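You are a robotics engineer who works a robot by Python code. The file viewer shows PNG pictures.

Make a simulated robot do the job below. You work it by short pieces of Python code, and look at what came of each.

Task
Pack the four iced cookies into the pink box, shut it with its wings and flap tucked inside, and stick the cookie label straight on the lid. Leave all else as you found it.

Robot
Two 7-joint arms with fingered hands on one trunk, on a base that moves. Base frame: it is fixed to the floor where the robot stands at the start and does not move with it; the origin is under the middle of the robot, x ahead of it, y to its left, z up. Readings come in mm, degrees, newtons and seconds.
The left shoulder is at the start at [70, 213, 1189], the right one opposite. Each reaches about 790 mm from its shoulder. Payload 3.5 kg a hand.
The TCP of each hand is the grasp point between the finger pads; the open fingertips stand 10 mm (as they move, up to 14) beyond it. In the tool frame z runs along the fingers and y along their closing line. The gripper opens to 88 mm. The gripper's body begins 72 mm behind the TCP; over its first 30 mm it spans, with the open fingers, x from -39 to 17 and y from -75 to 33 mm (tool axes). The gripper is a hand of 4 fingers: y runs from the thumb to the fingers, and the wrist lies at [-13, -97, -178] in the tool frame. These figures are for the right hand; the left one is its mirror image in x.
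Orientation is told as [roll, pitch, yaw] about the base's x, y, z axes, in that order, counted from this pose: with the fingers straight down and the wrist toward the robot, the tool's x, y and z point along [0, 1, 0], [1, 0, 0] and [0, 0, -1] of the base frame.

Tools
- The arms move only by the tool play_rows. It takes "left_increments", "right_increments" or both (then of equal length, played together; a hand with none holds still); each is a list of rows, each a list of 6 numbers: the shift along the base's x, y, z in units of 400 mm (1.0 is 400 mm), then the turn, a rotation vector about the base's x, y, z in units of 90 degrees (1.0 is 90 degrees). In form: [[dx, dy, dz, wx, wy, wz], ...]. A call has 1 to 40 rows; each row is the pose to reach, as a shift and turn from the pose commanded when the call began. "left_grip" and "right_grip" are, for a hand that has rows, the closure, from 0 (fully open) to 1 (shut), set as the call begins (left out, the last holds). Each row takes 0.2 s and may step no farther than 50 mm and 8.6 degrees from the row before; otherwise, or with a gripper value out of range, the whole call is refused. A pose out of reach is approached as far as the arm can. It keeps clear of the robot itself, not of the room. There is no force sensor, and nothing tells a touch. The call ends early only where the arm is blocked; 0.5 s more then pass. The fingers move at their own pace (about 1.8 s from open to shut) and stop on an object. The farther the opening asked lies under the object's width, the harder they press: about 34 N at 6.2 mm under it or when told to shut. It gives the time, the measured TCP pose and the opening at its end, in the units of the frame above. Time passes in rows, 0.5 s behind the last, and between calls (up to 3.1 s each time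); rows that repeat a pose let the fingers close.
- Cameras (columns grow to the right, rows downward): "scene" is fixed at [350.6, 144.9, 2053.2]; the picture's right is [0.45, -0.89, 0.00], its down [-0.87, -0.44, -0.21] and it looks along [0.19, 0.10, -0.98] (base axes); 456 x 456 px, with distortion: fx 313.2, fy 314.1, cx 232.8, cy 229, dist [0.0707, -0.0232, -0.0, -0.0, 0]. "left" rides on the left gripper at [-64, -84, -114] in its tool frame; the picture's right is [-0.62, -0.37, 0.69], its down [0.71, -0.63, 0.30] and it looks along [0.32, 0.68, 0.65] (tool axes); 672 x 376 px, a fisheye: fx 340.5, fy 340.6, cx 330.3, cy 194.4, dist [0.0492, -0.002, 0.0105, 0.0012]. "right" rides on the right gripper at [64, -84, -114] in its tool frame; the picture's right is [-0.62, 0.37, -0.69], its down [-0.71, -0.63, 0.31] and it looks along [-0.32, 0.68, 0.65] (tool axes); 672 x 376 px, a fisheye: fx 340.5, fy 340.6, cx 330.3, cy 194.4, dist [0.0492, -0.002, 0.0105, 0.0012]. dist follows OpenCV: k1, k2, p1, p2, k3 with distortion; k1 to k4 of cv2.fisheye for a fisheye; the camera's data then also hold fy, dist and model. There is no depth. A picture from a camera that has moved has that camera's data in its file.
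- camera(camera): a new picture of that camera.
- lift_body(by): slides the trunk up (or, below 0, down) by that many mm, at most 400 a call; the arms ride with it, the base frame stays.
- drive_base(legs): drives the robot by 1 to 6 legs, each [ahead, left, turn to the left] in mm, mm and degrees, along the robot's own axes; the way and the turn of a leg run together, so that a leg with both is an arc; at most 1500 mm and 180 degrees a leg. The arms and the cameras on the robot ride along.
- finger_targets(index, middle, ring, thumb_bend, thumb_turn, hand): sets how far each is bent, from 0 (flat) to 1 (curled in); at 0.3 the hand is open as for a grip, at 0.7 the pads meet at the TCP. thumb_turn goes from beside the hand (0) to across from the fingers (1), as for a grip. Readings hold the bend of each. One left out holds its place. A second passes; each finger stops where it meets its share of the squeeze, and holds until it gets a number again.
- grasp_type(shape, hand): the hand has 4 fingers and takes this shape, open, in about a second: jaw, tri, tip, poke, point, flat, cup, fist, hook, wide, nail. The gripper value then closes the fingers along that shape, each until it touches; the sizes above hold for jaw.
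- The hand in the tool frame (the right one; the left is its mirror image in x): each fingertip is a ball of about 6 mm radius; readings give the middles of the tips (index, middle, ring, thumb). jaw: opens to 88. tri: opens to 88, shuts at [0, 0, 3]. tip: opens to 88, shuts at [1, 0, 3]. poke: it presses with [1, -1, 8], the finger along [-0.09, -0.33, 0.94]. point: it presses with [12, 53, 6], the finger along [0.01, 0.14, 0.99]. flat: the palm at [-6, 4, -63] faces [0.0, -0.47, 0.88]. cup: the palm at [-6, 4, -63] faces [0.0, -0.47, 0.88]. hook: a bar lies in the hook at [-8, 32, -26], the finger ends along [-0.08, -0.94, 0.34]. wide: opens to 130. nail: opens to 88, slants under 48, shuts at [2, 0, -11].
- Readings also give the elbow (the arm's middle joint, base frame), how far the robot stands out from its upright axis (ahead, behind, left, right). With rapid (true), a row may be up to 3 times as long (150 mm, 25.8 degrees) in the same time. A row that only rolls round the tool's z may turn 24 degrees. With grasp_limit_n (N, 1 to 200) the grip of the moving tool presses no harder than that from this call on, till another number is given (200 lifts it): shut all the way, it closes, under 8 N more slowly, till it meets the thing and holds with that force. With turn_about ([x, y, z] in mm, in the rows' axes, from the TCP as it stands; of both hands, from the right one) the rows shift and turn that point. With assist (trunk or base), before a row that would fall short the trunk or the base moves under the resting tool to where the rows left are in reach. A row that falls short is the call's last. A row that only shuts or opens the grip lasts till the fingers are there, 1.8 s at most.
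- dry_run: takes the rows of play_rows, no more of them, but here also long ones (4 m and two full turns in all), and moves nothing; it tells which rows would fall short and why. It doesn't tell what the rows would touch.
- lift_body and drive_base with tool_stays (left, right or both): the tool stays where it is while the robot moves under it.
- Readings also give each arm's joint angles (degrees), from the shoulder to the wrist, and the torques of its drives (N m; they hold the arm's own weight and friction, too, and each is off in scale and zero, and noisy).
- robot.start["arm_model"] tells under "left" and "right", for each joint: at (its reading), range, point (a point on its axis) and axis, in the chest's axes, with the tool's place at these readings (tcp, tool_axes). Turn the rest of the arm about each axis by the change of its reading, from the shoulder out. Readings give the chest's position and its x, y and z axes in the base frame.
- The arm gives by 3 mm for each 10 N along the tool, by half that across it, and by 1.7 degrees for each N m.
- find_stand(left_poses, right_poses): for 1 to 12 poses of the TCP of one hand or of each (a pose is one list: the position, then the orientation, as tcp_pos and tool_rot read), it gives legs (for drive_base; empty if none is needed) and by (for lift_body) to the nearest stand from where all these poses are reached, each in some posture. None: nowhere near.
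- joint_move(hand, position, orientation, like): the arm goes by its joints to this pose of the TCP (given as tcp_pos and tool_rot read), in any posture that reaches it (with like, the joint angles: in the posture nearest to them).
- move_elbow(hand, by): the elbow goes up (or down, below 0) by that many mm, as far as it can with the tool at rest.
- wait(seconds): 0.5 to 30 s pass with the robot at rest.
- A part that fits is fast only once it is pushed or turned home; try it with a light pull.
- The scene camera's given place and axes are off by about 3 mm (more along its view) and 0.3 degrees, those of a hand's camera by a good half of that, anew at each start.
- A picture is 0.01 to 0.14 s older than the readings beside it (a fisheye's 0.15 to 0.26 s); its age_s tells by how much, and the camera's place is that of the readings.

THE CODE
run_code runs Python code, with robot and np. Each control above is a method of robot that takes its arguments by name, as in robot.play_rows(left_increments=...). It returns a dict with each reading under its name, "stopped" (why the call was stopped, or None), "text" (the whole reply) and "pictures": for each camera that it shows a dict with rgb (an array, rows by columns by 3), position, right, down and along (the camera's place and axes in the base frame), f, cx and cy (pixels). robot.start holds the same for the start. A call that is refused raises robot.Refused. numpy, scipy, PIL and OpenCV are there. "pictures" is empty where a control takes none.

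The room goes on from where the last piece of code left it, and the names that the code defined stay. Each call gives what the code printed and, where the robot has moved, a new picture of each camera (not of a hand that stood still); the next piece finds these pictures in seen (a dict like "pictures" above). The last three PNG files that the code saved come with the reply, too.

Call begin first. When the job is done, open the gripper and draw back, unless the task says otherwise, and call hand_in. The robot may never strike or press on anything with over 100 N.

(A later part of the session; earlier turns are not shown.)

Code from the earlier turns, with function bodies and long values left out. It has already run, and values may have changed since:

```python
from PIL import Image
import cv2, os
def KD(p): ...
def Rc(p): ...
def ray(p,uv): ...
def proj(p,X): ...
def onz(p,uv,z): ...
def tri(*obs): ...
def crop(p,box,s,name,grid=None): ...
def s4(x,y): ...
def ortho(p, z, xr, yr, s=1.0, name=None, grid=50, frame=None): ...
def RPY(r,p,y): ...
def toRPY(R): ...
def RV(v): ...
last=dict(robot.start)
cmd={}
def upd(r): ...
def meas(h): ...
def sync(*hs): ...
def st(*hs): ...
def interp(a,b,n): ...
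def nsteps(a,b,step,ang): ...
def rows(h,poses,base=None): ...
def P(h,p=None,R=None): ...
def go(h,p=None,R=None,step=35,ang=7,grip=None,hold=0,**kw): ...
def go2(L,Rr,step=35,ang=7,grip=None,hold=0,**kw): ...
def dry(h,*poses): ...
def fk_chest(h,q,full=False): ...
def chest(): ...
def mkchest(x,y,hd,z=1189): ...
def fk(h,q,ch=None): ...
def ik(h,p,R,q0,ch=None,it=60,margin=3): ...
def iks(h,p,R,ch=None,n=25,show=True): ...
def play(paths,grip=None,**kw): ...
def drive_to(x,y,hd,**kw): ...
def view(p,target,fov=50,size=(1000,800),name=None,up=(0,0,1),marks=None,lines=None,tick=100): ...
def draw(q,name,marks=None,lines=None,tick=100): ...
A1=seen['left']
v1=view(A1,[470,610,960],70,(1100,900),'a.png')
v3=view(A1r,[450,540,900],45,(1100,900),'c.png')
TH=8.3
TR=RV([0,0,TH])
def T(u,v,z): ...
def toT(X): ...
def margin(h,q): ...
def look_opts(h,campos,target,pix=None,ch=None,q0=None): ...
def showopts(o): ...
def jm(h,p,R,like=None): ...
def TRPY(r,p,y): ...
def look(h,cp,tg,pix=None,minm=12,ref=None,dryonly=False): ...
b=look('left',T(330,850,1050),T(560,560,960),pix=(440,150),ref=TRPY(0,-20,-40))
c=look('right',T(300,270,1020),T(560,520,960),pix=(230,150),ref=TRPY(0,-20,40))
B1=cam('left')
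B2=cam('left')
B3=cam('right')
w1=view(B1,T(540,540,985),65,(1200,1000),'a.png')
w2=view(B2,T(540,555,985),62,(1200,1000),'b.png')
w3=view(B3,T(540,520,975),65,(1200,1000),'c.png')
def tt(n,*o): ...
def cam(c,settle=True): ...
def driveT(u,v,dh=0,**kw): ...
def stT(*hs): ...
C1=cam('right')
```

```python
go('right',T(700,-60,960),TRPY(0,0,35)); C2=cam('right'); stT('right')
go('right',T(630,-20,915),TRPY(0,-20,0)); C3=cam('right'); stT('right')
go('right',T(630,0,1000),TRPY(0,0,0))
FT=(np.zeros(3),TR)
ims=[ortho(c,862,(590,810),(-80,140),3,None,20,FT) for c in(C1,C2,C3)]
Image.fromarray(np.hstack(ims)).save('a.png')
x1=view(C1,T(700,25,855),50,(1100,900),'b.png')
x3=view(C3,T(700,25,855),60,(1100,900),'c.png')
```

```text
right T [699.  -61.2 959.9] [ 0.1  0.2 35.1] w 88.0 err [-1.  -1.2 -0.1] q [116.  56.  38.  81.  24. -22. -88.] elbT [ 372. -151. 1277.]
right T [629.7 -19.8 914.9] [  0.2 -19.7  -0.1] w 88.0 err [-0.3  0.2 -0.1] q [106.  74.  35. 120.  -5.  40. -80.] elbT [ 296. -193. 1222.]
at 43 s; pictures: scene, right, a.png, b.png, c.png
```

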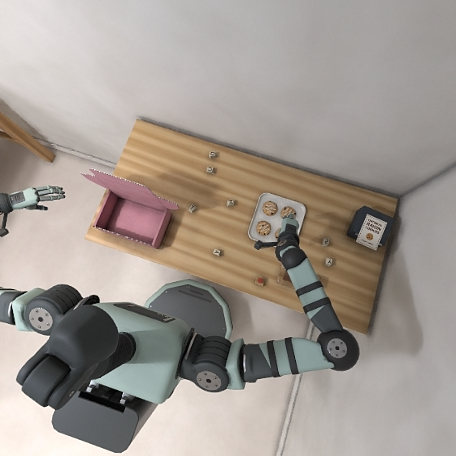

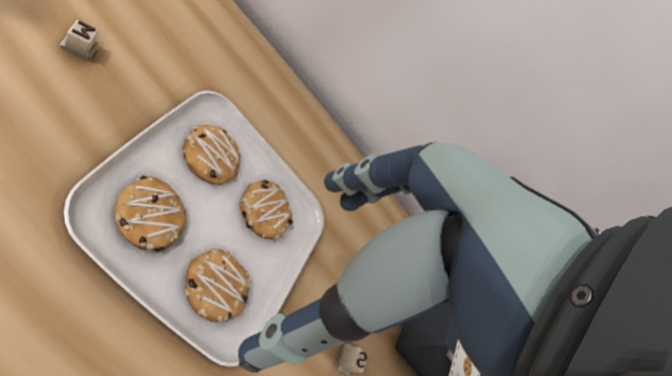

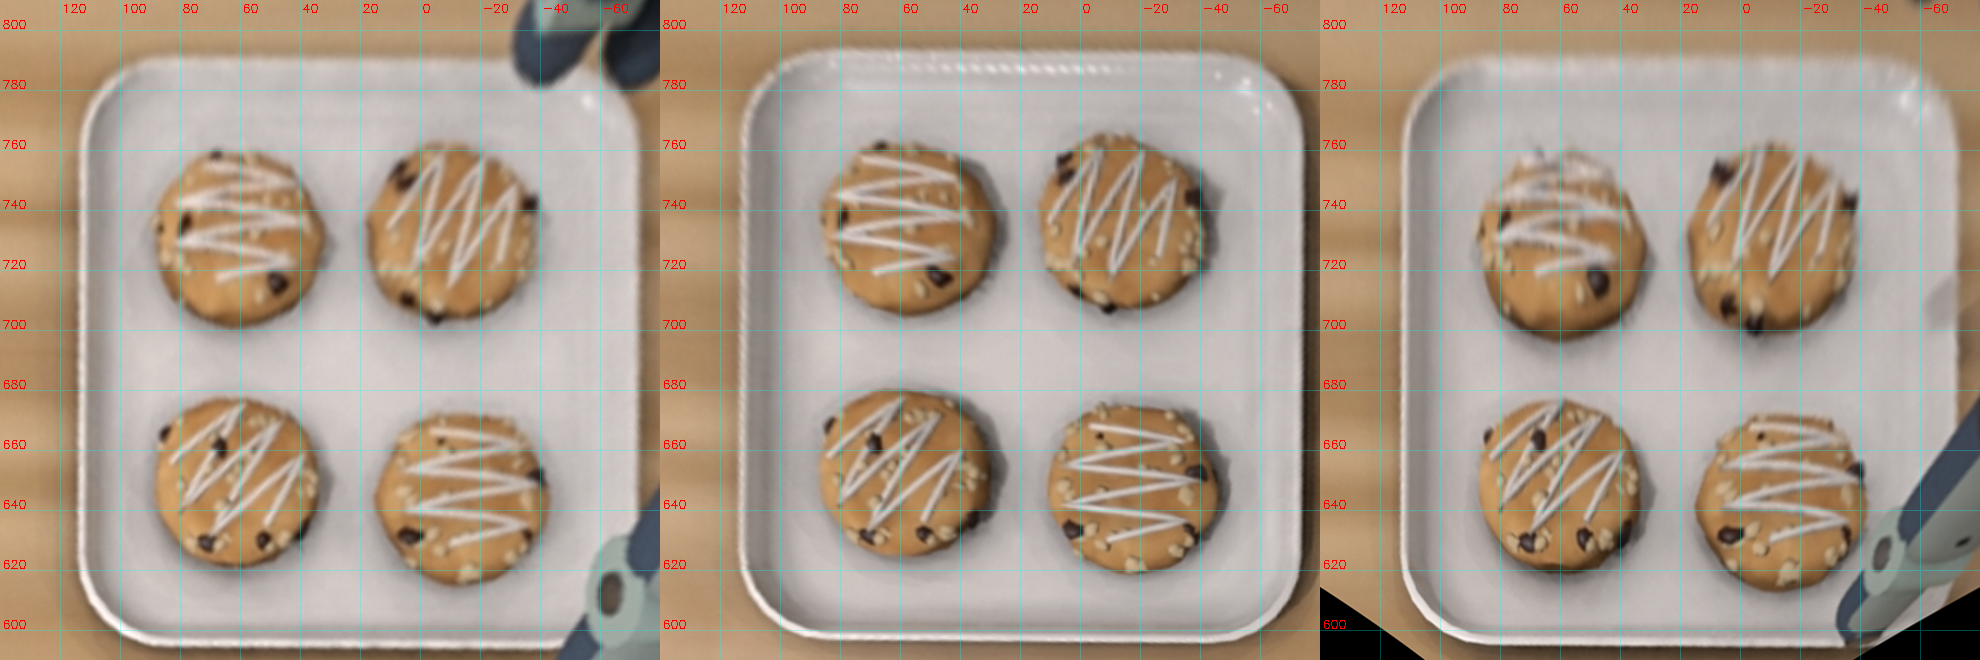

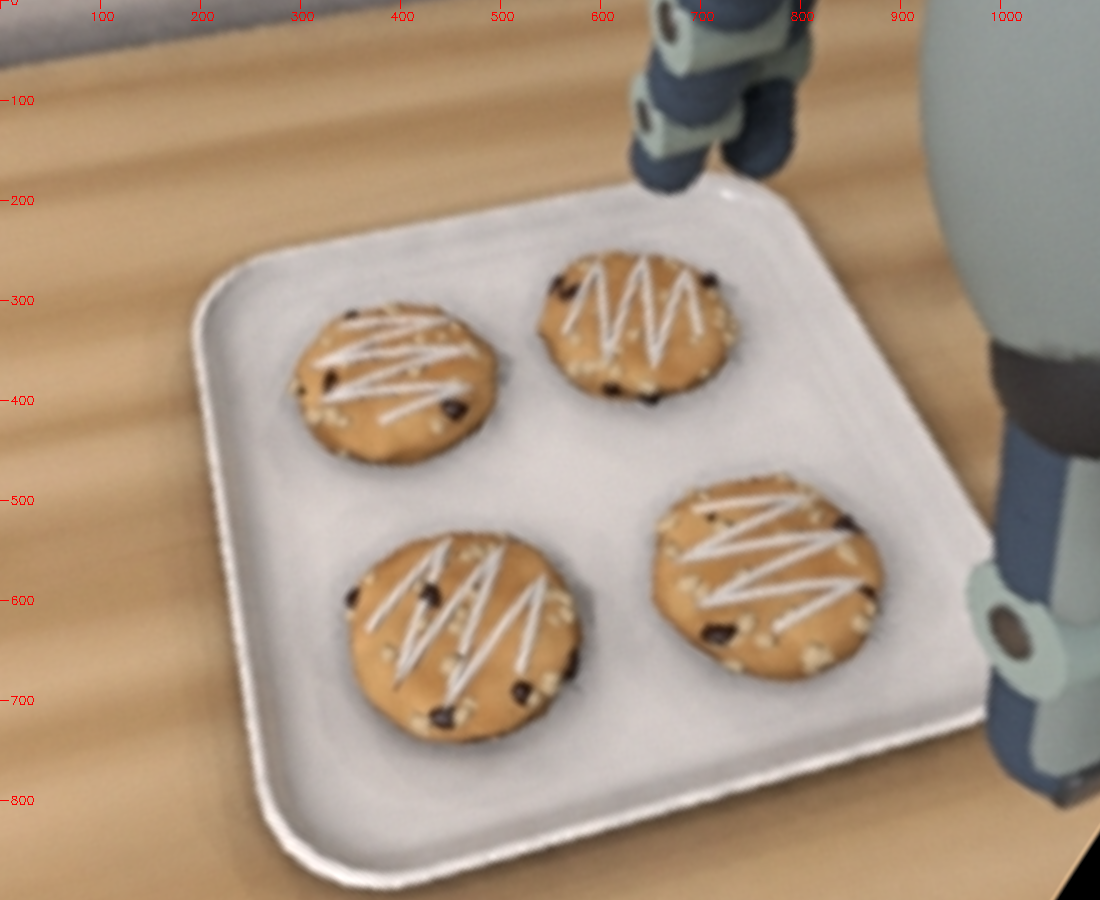

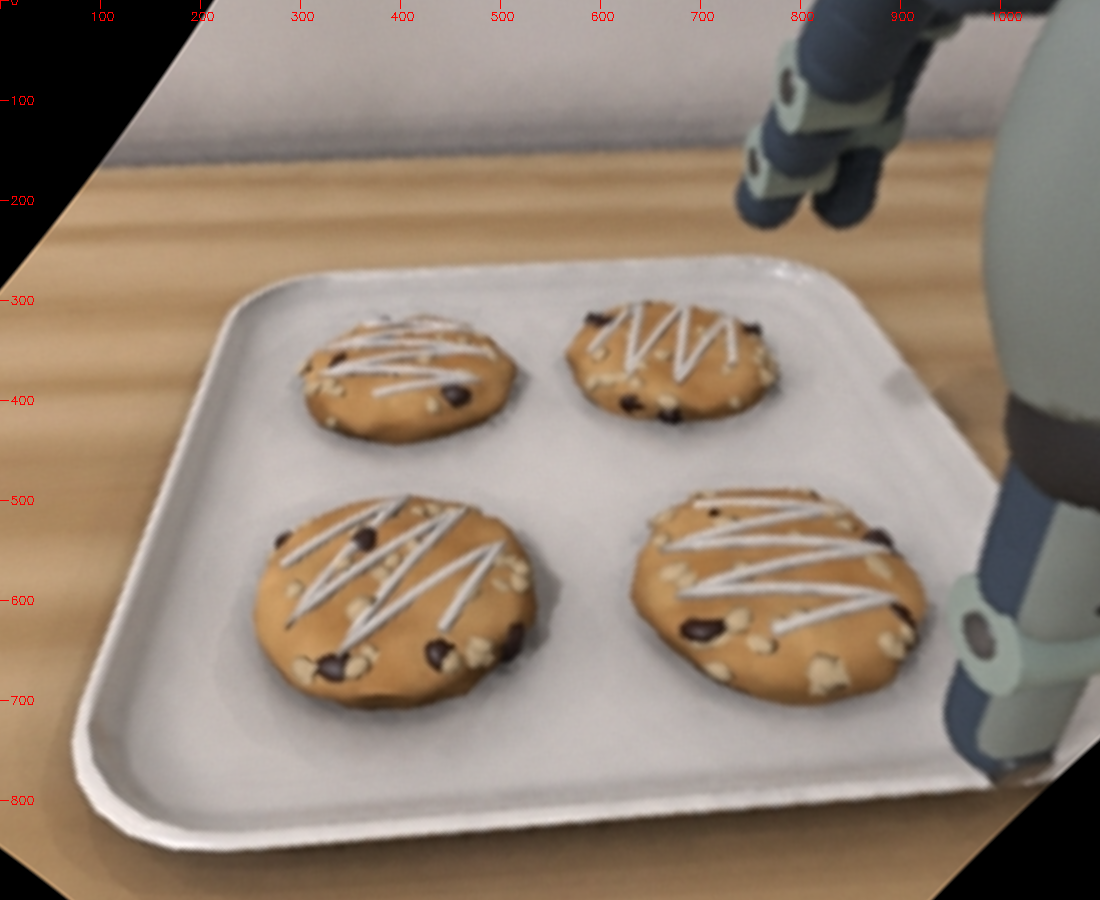

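```python
def best_z(pa,pb,ur,vr,zs,s=2):
    out=[]
    for z in zs:
        a=ortho(pa,z,ur,vr,s,None,0,FT).astype(float).mean(2); b=ortho(pb,z,ur,vr,s,None,0,FT).astype(float).mean(2)
        a-=cv2.GaussianBlur(a,(0,0),12*s); b-=cv2.GaussianBlur(b,(0,0),12*s)
        out.append((a*b).sum()/np.sqrt((a*a).sum()*(b*b).sum()))
    k=int(np.argmax(out)); return zs[k],round(out[k],2)
zs=np.arange(840,872,.5)
C4=seen['right']
for nm,(pa,pb) in dict(a=(C1,C3),b=(C4,C3),c=(C1,C2),d=(C2,C3)).items():
    print(nm,'table',best_z(pa,pb,(600,800),(125,160),zs),'cookieA top',best_z(pa,pb,(638,666),(47,75),zs),'D top',best_z(pa,pb,(724,750),(-24,0),zs),'rim',best_z(pa,pb,(588,604),(0,80),zs))
print(best_z(A1,B2,(405,440),(450,650),zs))
```

```text
a table (np.float64(851.0), np.float64(0.39)) cookieA top (np.float64(866.0), np.float64(0.92)) D top (np.float64(866.0), np.float64(0.9)) rim (np.float64(864.0), np.float64(0.98))
b table (np.float64(853.0), np.float64(0.4)) cookieA top (np.float64(868.5), np.float64(0.84)) D top (np.float64(871.0), np.float64(0.22)) rim (np.float64(867.0), np.float64(0.97))
c table (np.float64(848.0), np.float64(0.9)) cookieA top (np.float64(868.0), np.float64(0.5)) D top (np.float64(866.0), np.float64(0.83)) rim (np.float64(855.0), np.float64(0.95))
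d table (np.float64(848.5), np.float64(0.32)) cookieA top (np.float64(863.5), np.float64(0.79)) D top (np.float64(864.5), np.float64(0.94)) rim (np.float64(859.5), np.float64(0.92))
(np.float64(860.5), np.float64(0.93))
at 43 s; pictures: none, as the robot has not moved
```

```python
CK=dict(A=(652,61),B=(647,-16),C=(735.5,60),D=(737.5,-12))
Rpick=TRPY(-6,0,35)
def tips(h):
    p,R=meas(h); return np.array([p+R@np.array(t) for t in last[h+'_fingertips']])
def circ(c,r,n=24): return [np.array(c)+r*np.array([np.cos(a),np.sin(a),0]) for a in np.linspace(0,2*np.pi,n+1)]
u,v=CK['B']
go('right',T(u,v,920),Rpick,grip=0.2)
go('right',T(u,v,880),step=12); p=cam('right'); stT('right'); print(toT(tips('right')))
view(p,T(u,v,865),60,(1000,800),'a.png',marks=list(tips('right')),lines=[circ(T(u,v,858),27.5)]);
```

```text
right T [647.  -15.  879.5] [-5.8 -0.1 34.9] w 71.5 err [ 0.   1.  -0.5] q [109.  61.  37.  99.  16.   2. -91.] elbT [ 358. -164. 1247.]
[[677.4  13.4 875. ]
 [685.5   1.4 875.4]
 [651.3 -31.5 928.9]
 [612.6 -39.5 876.5]]
at 46 s; pictures: scene, right, a.png
```

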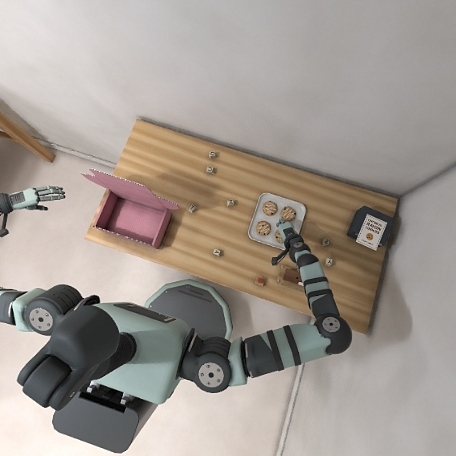

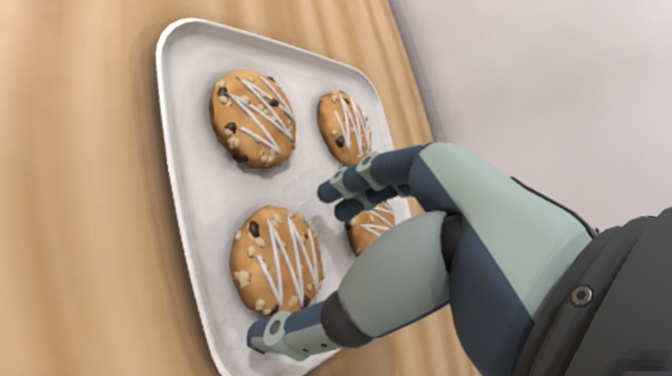

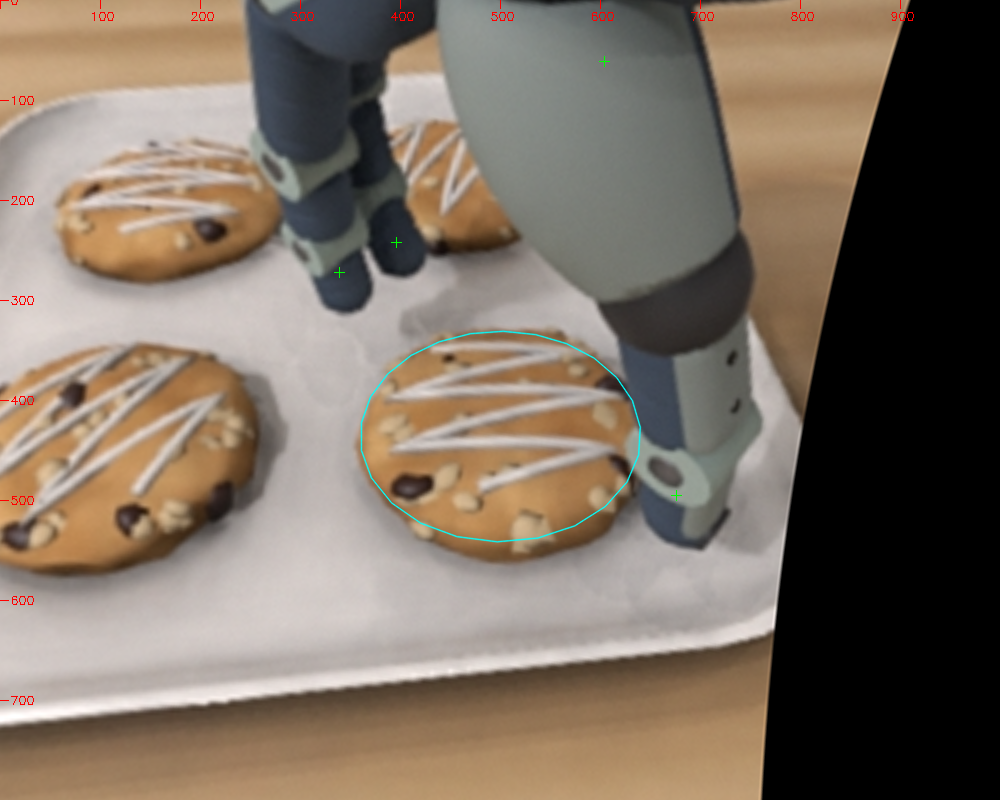

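```python
for z in(870,867,865,863.5,862):
    go('right',T(u-1,v,z),step=6,hold=1)
    print(z,toT(meas('right')[0]),toRPY(TR.T@meas('right')[1]),tips('right')[:,2],last['right_joint torques'])
    if meas('right')[0][2]-z>1.3: break
p=cam('right')
view(p,T(u,v,865),60,(1000,800),'a.png',marks=list(tips('right')));
```

```text
870 [645.9 -16.  868.6] [-5.8 -0.1 34.9] [864.1 864.5 918.  865.6] [11.53, -2.64, 6.04, -0.72, -0.94, 0.09, 0.0]
867 [645.9 -15.5 866.4] [-5.9  0.  34.8] [861.8 862.3 915.8 863.4] [11.58, -2.55, 6.0, -0.44, -0.94, 0.08, -0.04]
865 [645.7 -16.7 864.1] [-5.9  0.  34.8] [859.5 860.  913.5 861.1] [11.6, -2.16, 5.9, -0.36, -0.9, 0.01, -0.04]
863.5 [646.6 -15.9 863.3] [-5.8 -0.2 34.9] [858.8 859.3 912.6 860.2] [10.82, -1.55, 5.37, -0.33, -0.7, 0.02, -0.05]
862 [645.1 -16.  863.4] [-5.9 -0.3 34.8] [860.1 861.4 912.8 860.2] [10.2, -2.34, 5.16, -0.24, -0.54, -0.09, -0.04]
at 50 s; pictures: scene, right, a.png
```

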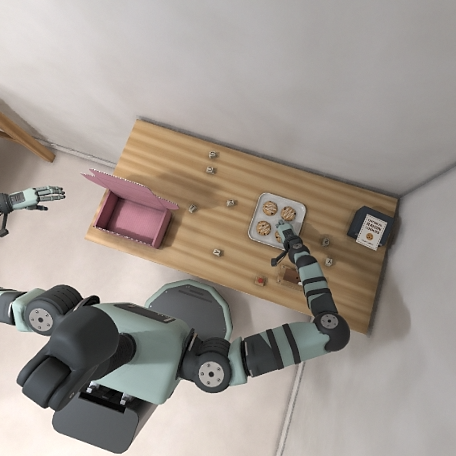

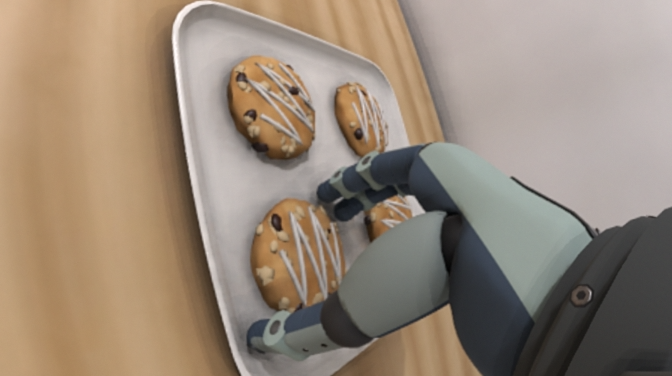

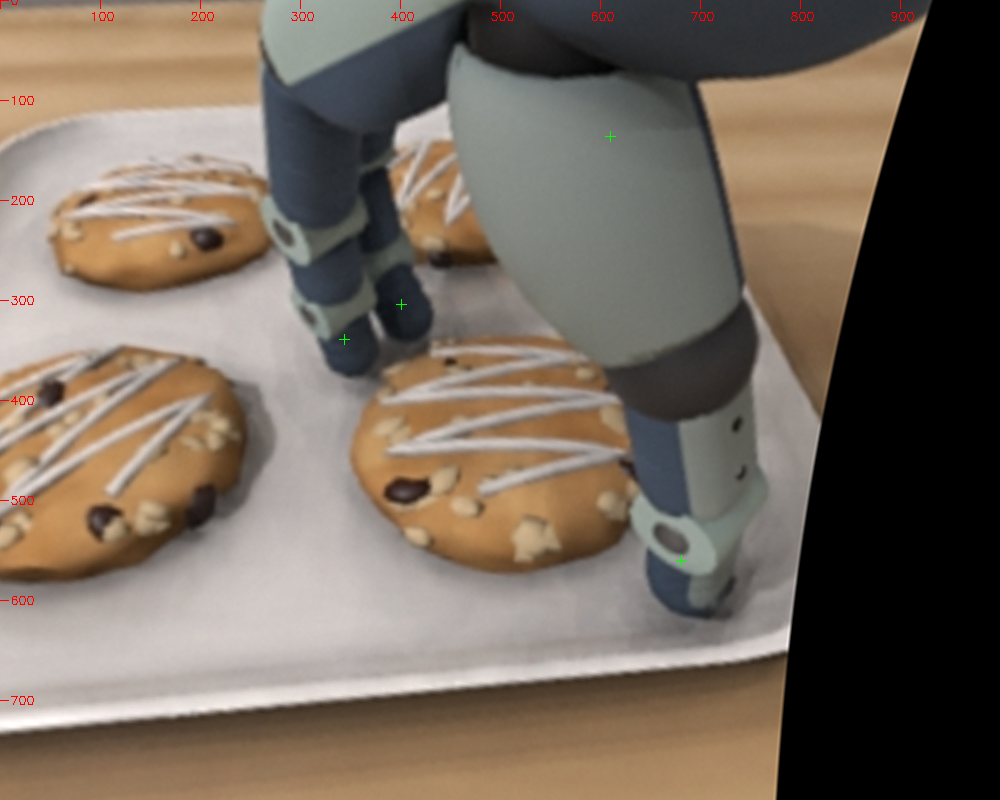

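```python
go('right',T(u-0.5,v,864.7),step=6)
go('right',grip=0.6,hold=10,grasp_limit_n=4); print(last['right_gripper_width'],last['right_fingertips'],last['right_joint torques'])
go('right',T(u,v,890),step=6); print(last['right_gripper_width'],last['right_fingertips'])
p=cam('right')
view(p,T(u,v,880),60,(1000,800),'a.png',marks=list(tips('right')));
```

```text
45.1 [[6.4, 27.5, 3.6], [-7.9, 27.3, 3.6], [-20.7, -4.9, -52.8], [0.3, -29.1, 2.4]] [10.82, -2.0, 5.11, -0.32, -0.57, 0.05, -0.02]
35.5 [[6.7, 23.5, 3.5], [-7.8, 23.9, 4.0], [-20.3, -6.1, -46.9], [0.1, -24.1, 2.4]]
at 55 s; pictures: scene, right, a.png
```

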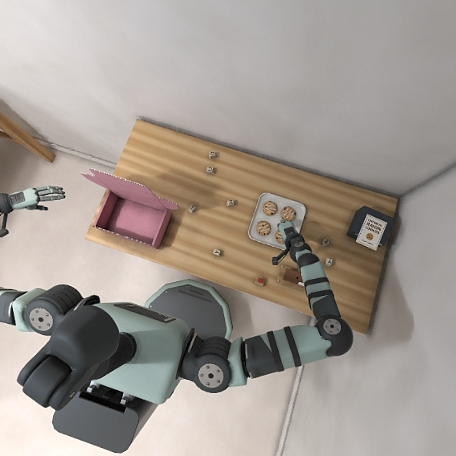

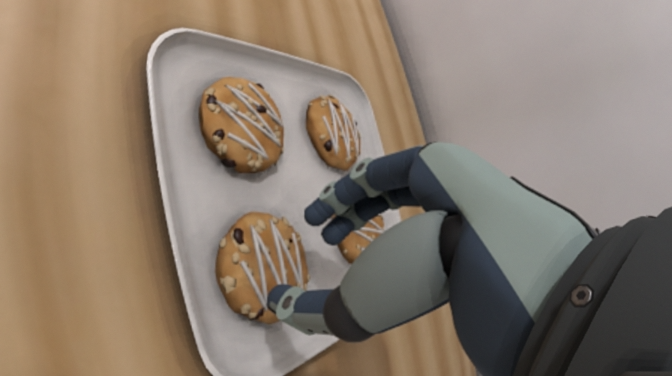

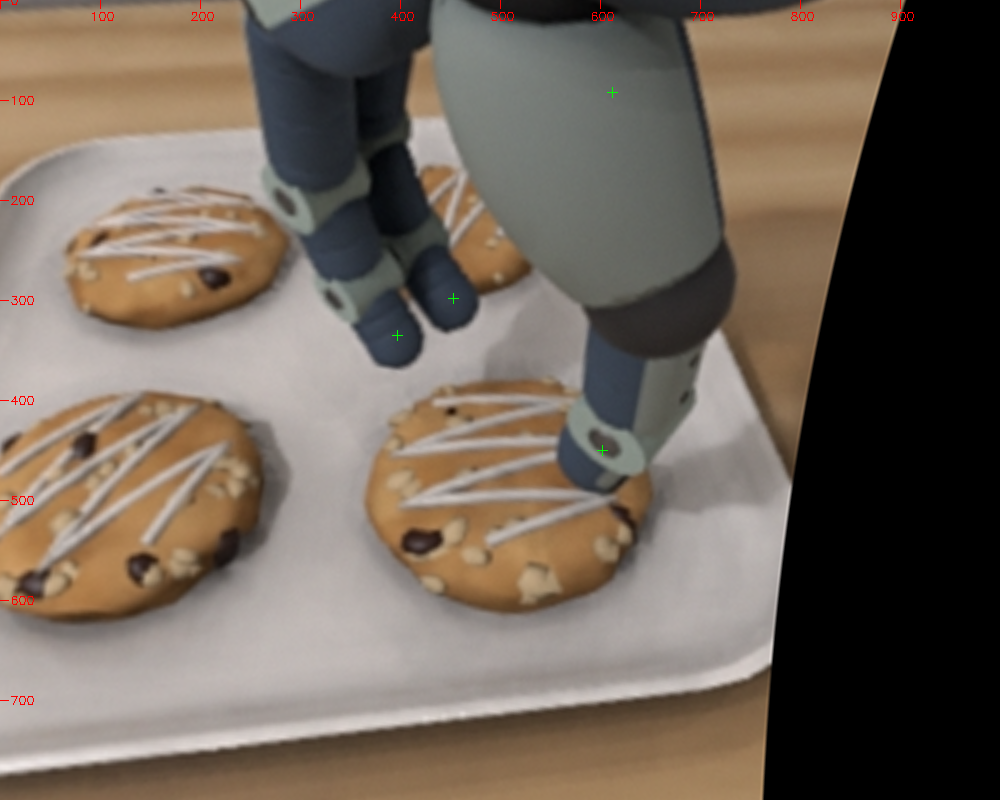

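```python
Rpick=TRPY(-1,0,35)
go('right',T(u-0.5,v,885),Rpick,grip=0.27,hold=5); print(last['right_gripper_width'],last['right_fingertips'])
go('right',T(u-0.5,v,868),step=6); print(last['right_joint torques'])
go('right',T(u-0.5,v,862),step=3); print(toT(meas('right')[0]),last['right_fingertips'],last['right_joint torques'])
go('right',grip=0.5,hold=6,grasp_limit_n=4); print(last['right_gripper_width'],toT(meas('right')[0]),last['right_fingertips'],last['right_joint torques'])
p=cam('right'); print(last['right_gripper_width'])
view(p,T(u,v,865),50,(1000,800),'a.png',marks=list(tips('right')));
```

```text
62.3 [[6.8, 38.0, 2.8], [-8.4, 36.9, 3.5], [-20.3, -6.1, -46.9], [0.3, -38.5, 2.5]]
[11.82, -2.44, 6.09, -0.88, -0.96, 0.1, 0.02]
[647.1 -14.7 862.8] [[6.8, 38.0, 2.8], [-7.9, 36.9, 3.7], [-20.3, -6.1, -46.9], [0.3, -38.5, 2.5]] [10.15, -1.88, 4.97, -0.5, -0.54, 0.01, -0.06]
47.8 [647.6 -14.2 863.1] [[7.0, 30.0, 2.5], [-8.1, 30.2, 3.5], [-20.5, -5.0, -52.0], [0.5, -30.0, 2.7]] [10.38, -1.88, 4.35, -0.41, -0.24, 0.04, -0.07]
47.8
at 61 s; pictures: scene, right, a.png
```

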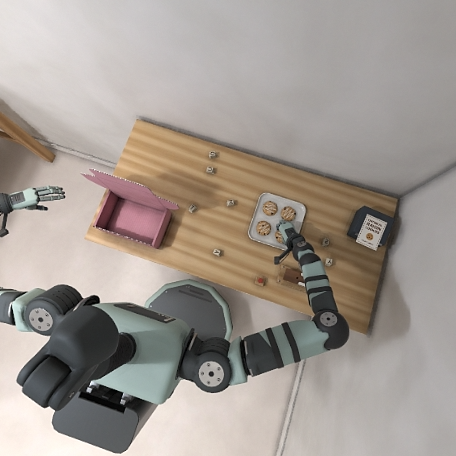

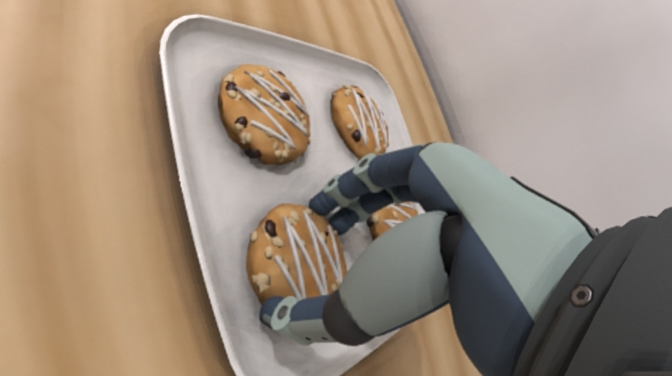

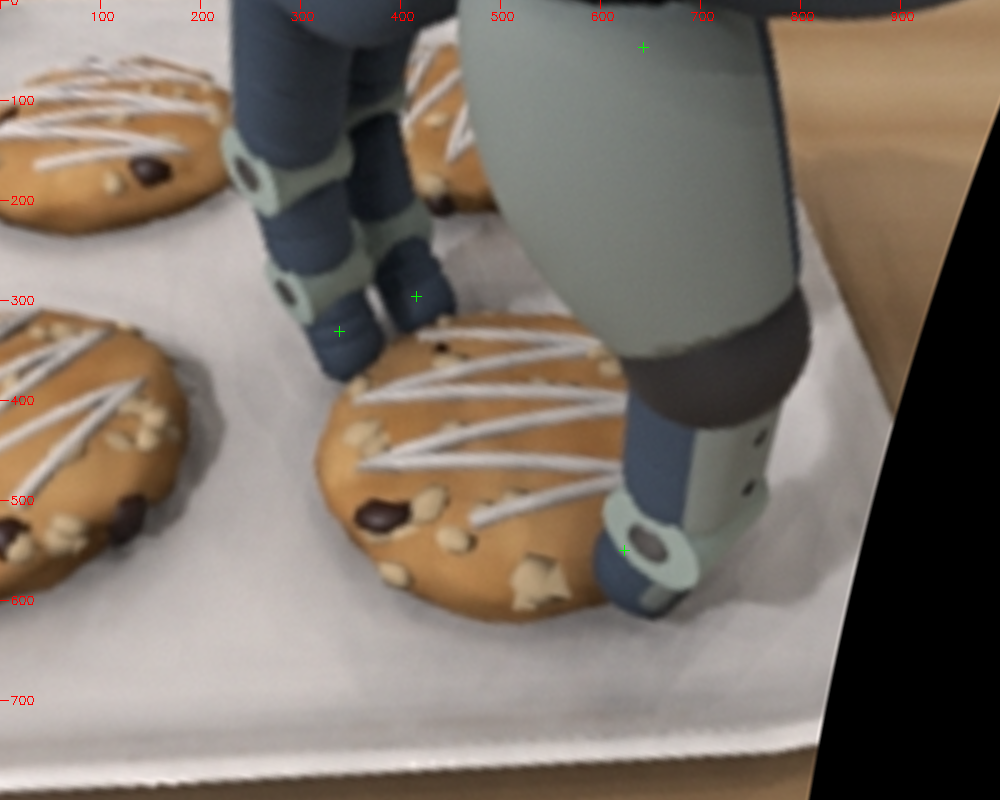

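```python
go('right',T(u-0.5,v,868),step=2); print(last['right_gripper_width'],last['right_fingertips'])
go('right',T(u-0.5,v,878),step=3); print(last['right_gripper_width'],last['right_fingertips'])
p=cam('right'); print(last['right_gripper_width'])
view(p,T(u,v,875),50,(1000,800),'a.png',marks=list(tips('right')));
```

```text
39.7 [[6.9, 26.5, 2.8], [-8.4, 27.1, 2.6], [-20.5, -5.0, -52.0], [0.6, -25.0, 2.9]]
43.2 [[6.5, 28.0, 2.3], [-8.2, 29.1, 3.1], [-21.3, -6.0, -45.8], [-0.7, -28.6, 2.5]]
43.2
at 64 s; pictures: scene, right, a.png
```

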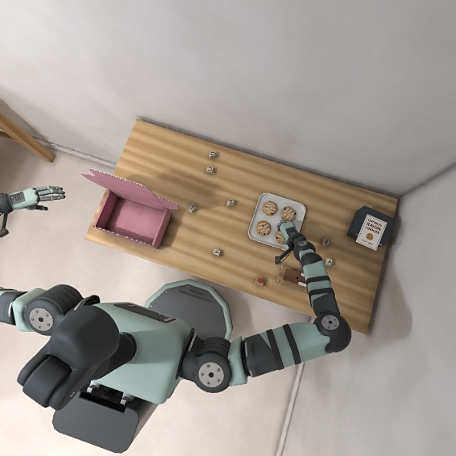

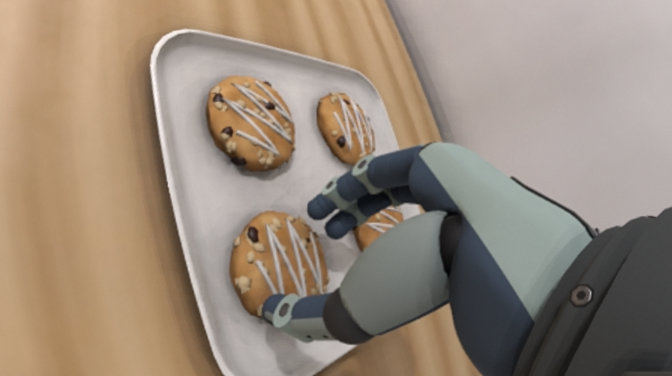

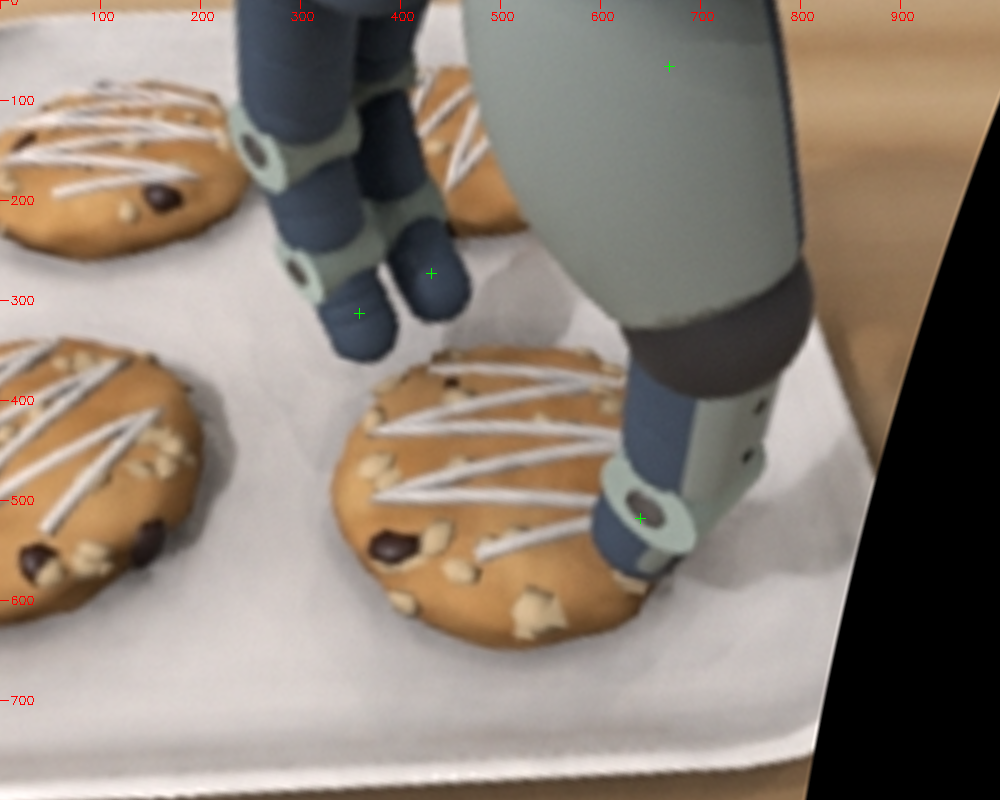

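```python
go('right',T(u,v,950),TRPY(0,0,35),grip=0.2)
upd(robot.grasp_type(shape='nail',hand='right'))
ims=[]
for g in(0.0,0.2,0.3,0.38,0.46,0.6):
    go('right',grip=g,hold=5,grasp_limit_n=200)
    print(g,last['right_gripper_width'],last['right_fingertips'],last['right_bend'])
    p=cam('right'); tp,Rt=meas('right')
    q=view(p,tp+Rt@np.array([0,-10,-5]),55,(600,450),'t.png',marks=list(tips('right')))
    ims.append(np.array(Image.open('t.png')))
os.remove('t.png')
Image.fromarray(np.vstack([np.hstack(ims[:3]),np.hstack(ims[3:])])).save('a.png')
```

```text
0.0 82.5 [[0.0, 48.7, 1.9], [-6.6, -3.6, -39.5], [-21.3, -6.0, -45.8], [-0.5, -49.4, 1.5]] [0.3, 0.93, 0.95, 0.34, 0.97]
0.2 70.2 [[-0.4, 40.8, 2.4], [-6.9, -3.4, -39.8], [-21.3, -6.0, -45.8], [0.3, -42.1, 1.4]] [0.39, 0.93, 0.95, 0.4, 0.99]
0.3 62.2 [[-0.5, 37.2, -2.2], [-6.9, -3.4, -39.8], [-21.3, -6.0, -45.8], [0.6, -37.2, -4.1]] [0.44, 0.93, 0.95, 0.38, 1.0]
0.38 54.7 [[0.1, 33.3, -7.1], [-7.7, -3.1, -39.3], [-20.8, -6.9, -47.4], [-0.4, -34.0, -6.9]] [0.5, 0.93, 0.95, 0.38, 1.0]
0.46 49.1 [[-0.1, 30.8, -10.4], [-6.9, -2.6, -39.9], [-20.5, -4.8, -46.1], [0.5, -30.0, -11.5]] [0.55, 0.93, 0.95, 0.38, 1.0]
0.6 35.3 [[0.9, 24.3, -11.1], [-6.5, -3.4, -38.8], [-20.5, -4.8, -46.1], [1.2, -23.0, -12.0]] [0.63, 0.93, 0.95, 0.43, 1.0]
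at 80 s; pictures: scene, right, a.png
```

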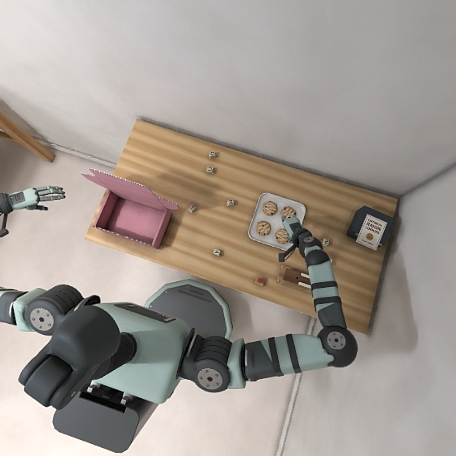

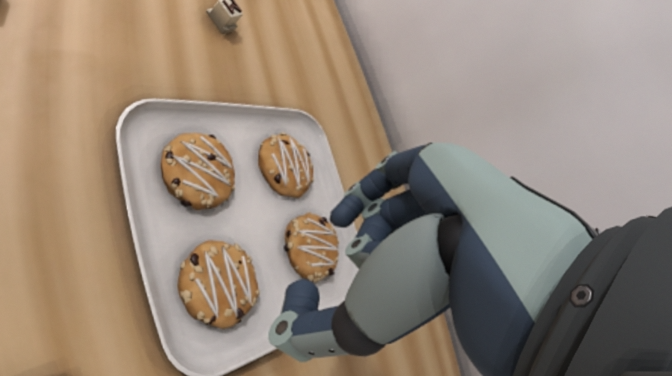

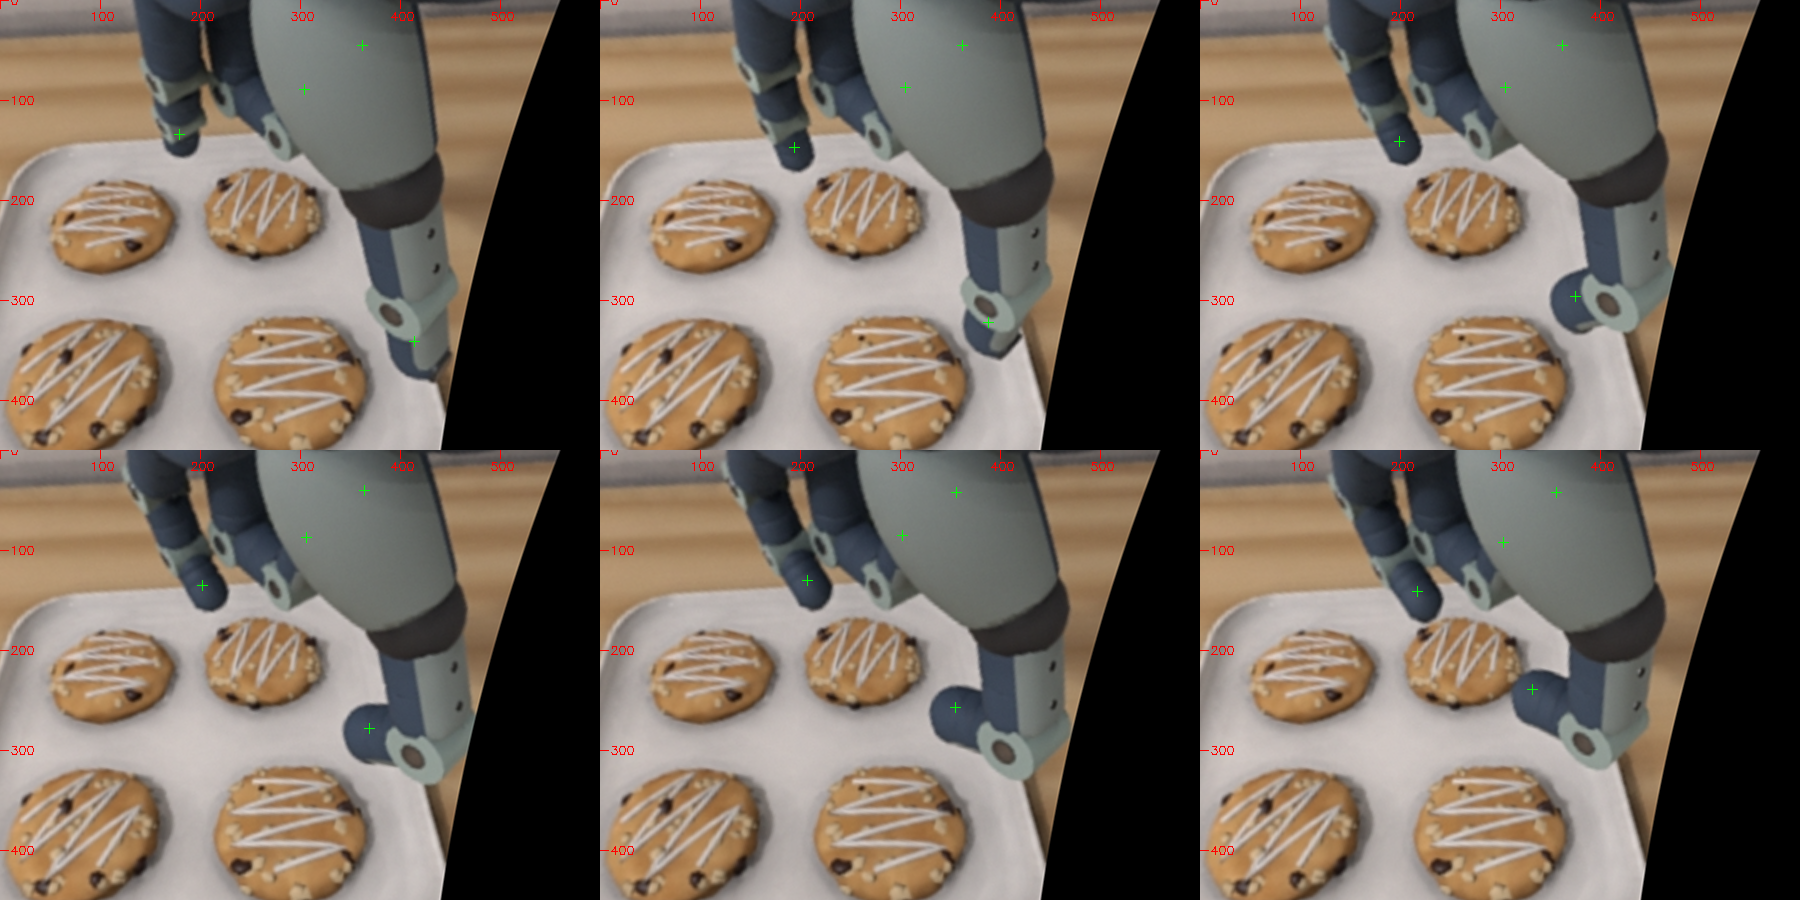

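```python
def find_cookies(p,z,ur,vr,name=None,s=3):
    im=ortho(p,z,ur,vr,s,None,0,FT); hsv=cv2.cvtColor(im,cv2.COLOR_RGB2HSV).astype(int)
    m=((hsv[...,1]>105)&(hsv[...,0]>8)&(hsv[...,0]<24)&(hsv[...,2]>70)).astype(np.uint8)
    m=cv2.morphologyEx(m,cv2.MORPH_CLOSE,np.ones((5*s,5*s),np.uint8)); out=[]
    cs,_=cv2.findContours(m,cv2.RETR_EXTERNAL,cv2.CHAIN_APPROX_NONE)
    for c in cs:
        h=cv2.convexHull(c); A=cv2.contourArea(h)/s/s
        if 1500<A<3500:
            M=cv2.moments(h); cx,cy=M['m10']/M['m00'],M['m01']/M['m00']; out.append((round(ur[1]-cy/s,1),round(vr[1]-cx/s,1),round(2*np.sqrt(A/np.pi),1)))
            cv2.polylines(im,[h],True,(0,255,0),1)
    if name: Image.fromarray(im).save(name)
    return out
print(find_cookies(seen['right'],858,(605,785),(-62,104),'b.png'),find_cookies(C2,858,(605,785),(-62,104)),find_cookies(C1,858,(605,785),(-62,104)))
```

```text
[(645.4, -18.4, np.float64(56.7)), (652.6, 60.8, np.float64(56.6)), (728.8, 56.0, np.float64(48.8)), (736.1, -12.4, np.float64(55.8))] [(648.1, -16.9, np.float64(56.4)), (653.8, 60.6, np.float64(56.7)), (736.1, 58.9, np.float64(57.0)), (738.0, -12.8, np.float64(56.1))] [(645.9, -15.4, np.float64(56.2)), (651.6, 61.2, np.float64(55.6)), (726.8, 56.5, np.float64(46.8)), (735.4, -11.2, np.float64(55.7))]
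at 80 s; pictures: b.png
```

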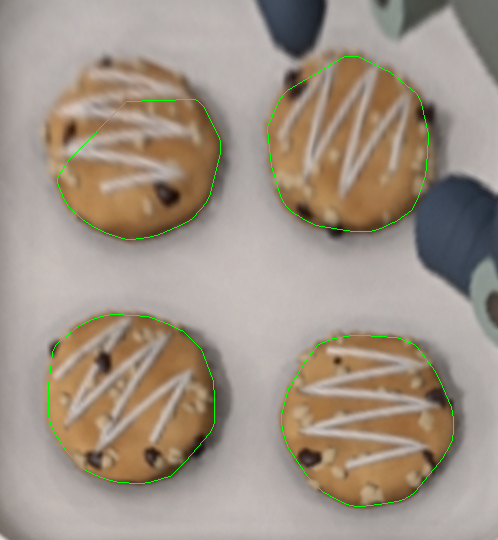

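```python
u,v=645.8,-17.8
go('right',T(u,v,900),TRPY(0,0,42),grip=0.32,hold=3); print(last['right_gripper_width'],last['right_fingertips'])
go('right',T(u,v,866),step=8); t0=np.array(last['right_joint torques'])
for z in(861,858,856.5,855,853.5):
    go('right',T(u,v,z),step=4,hold=1); dt=np.array(last['right_joint torques'])-t0
    print(z,toT(meas('right')[0]),tips('right')[[0,3],2],dt.round(2).tolist())
    if dt[4]>0.22: break
p=cam('right')
view(p,T(u,v,865),55,(1000,800),'a.png',marks=list(tips('right')));
```

```text
59.9 [[-0.1, 36.1, -4.1], [-6.5, -3.4, -38.8], [-20.5, -4.8, -46.1], [-0.4, -36.2, -4.6]]
861 [644.  -18.5 860.6] [864.8 865.1] [0.13, -0.67, 0.1, -0.49, 0.01, -0.03, 0.03]
858 [646.  -19.4 859. ] [863.2 863.5] [-0.06, -0.54, 0.05, -0.05, 0.0, 0.03, 0.04]
856.5 [645.8 -18.4 856.7] [860.9 862.3] [-1.01, -0.58, -0.88, 0.03, 0.31, -0.17, 0.01]
at 86 s; pictures: scene, right, a.png
```

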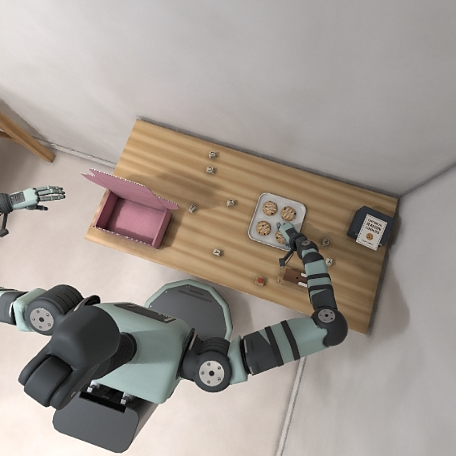

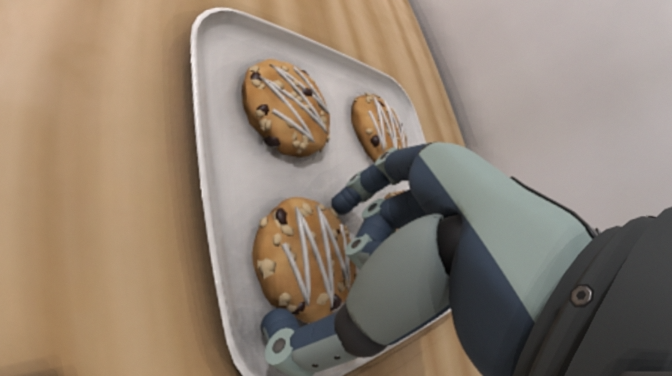

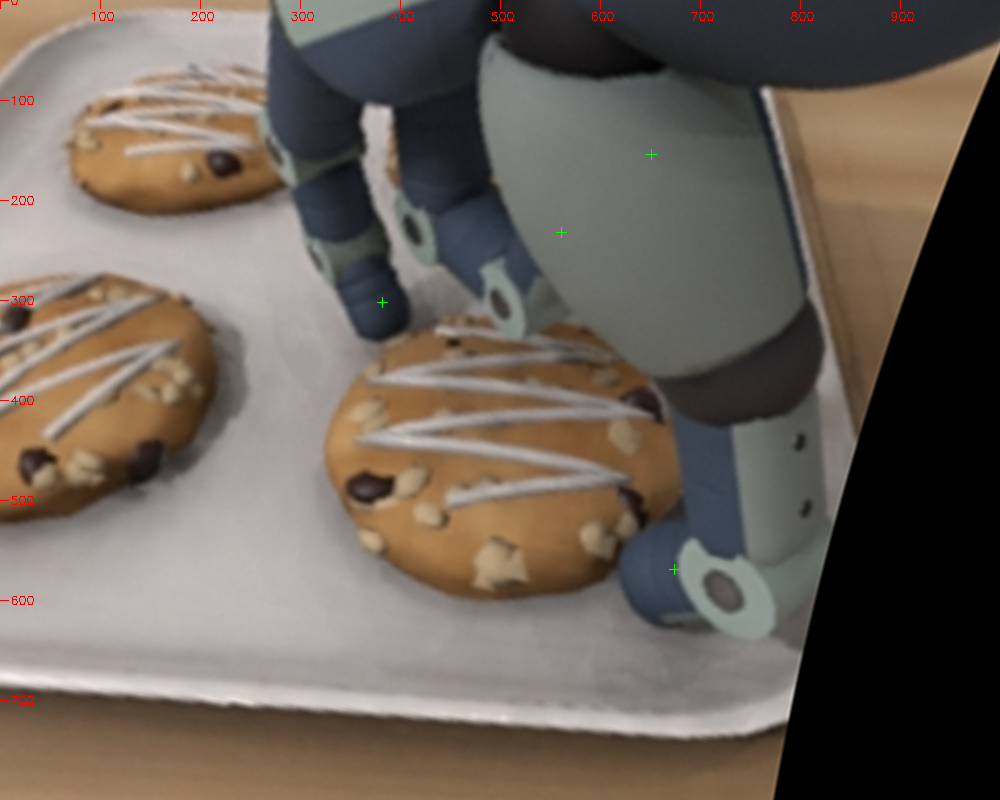

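```python
def rep(h='right',idx=[0,3]):
    print('cmdz',cmd[h][0][2].round(1),'T',toT(meas(h)[0]),'w',last[h+'_gripper_width'],np.array(last[h+'_fingertips'])[idx].tolist(),'tipz',tips(h)[idx,2],'dt',(np.array(last[h+'_joint torques'])-t0).round(2).tolist())
go('right',T(u,v,855.5),step=4); rep()
go('right',T(u,v,852.5),step=2,grip=0.385,hold=2,grasp_limit_n=5); rep()
p1=cam('right')
go('right',T(u,v,849.5),step=2,grip=0.47,hold=3); rep()
p=cam('right')
view(p1,T(u,v,865),55,(1000,800),'b.png');
view(p,T(u,v,865),55,(1000,800),'a.png',marks=list(tips('right')));
```

```text
cmdz 855.5 T [646.  -18.5 856.6] w 59.5 [[-0.1, 36.1, -4.1], [0.0, -37.3, -5.7]] tipz [860.8 862.2] dt [-2.31, -0.42, -1.53, 0.33, 0.46, -0.01, -0.02]
cmdz 852.5 T [646.4 -15.4 854.5] w 55.9 [[0.7, 30.0, -5.8], [-0.7, -31.4, -6.5]] tipz [860.5 860.8] dt [-2.42, 0.28, -2.16, -0.13, 0.84, 0.09, -0.02]
cmdz 849.5 T [646.6 -16.  853.7] w 54.6 [[0.8, 30.5, -7.3], [0.0, -30.3, -7.7]] tipz [861.  861.4] dt [-3.64, -0.46, -3.15, 0.19, 1.24, 0.19, -0.05]
at 89 s; pictures: scene, right, b.png, a.png
```

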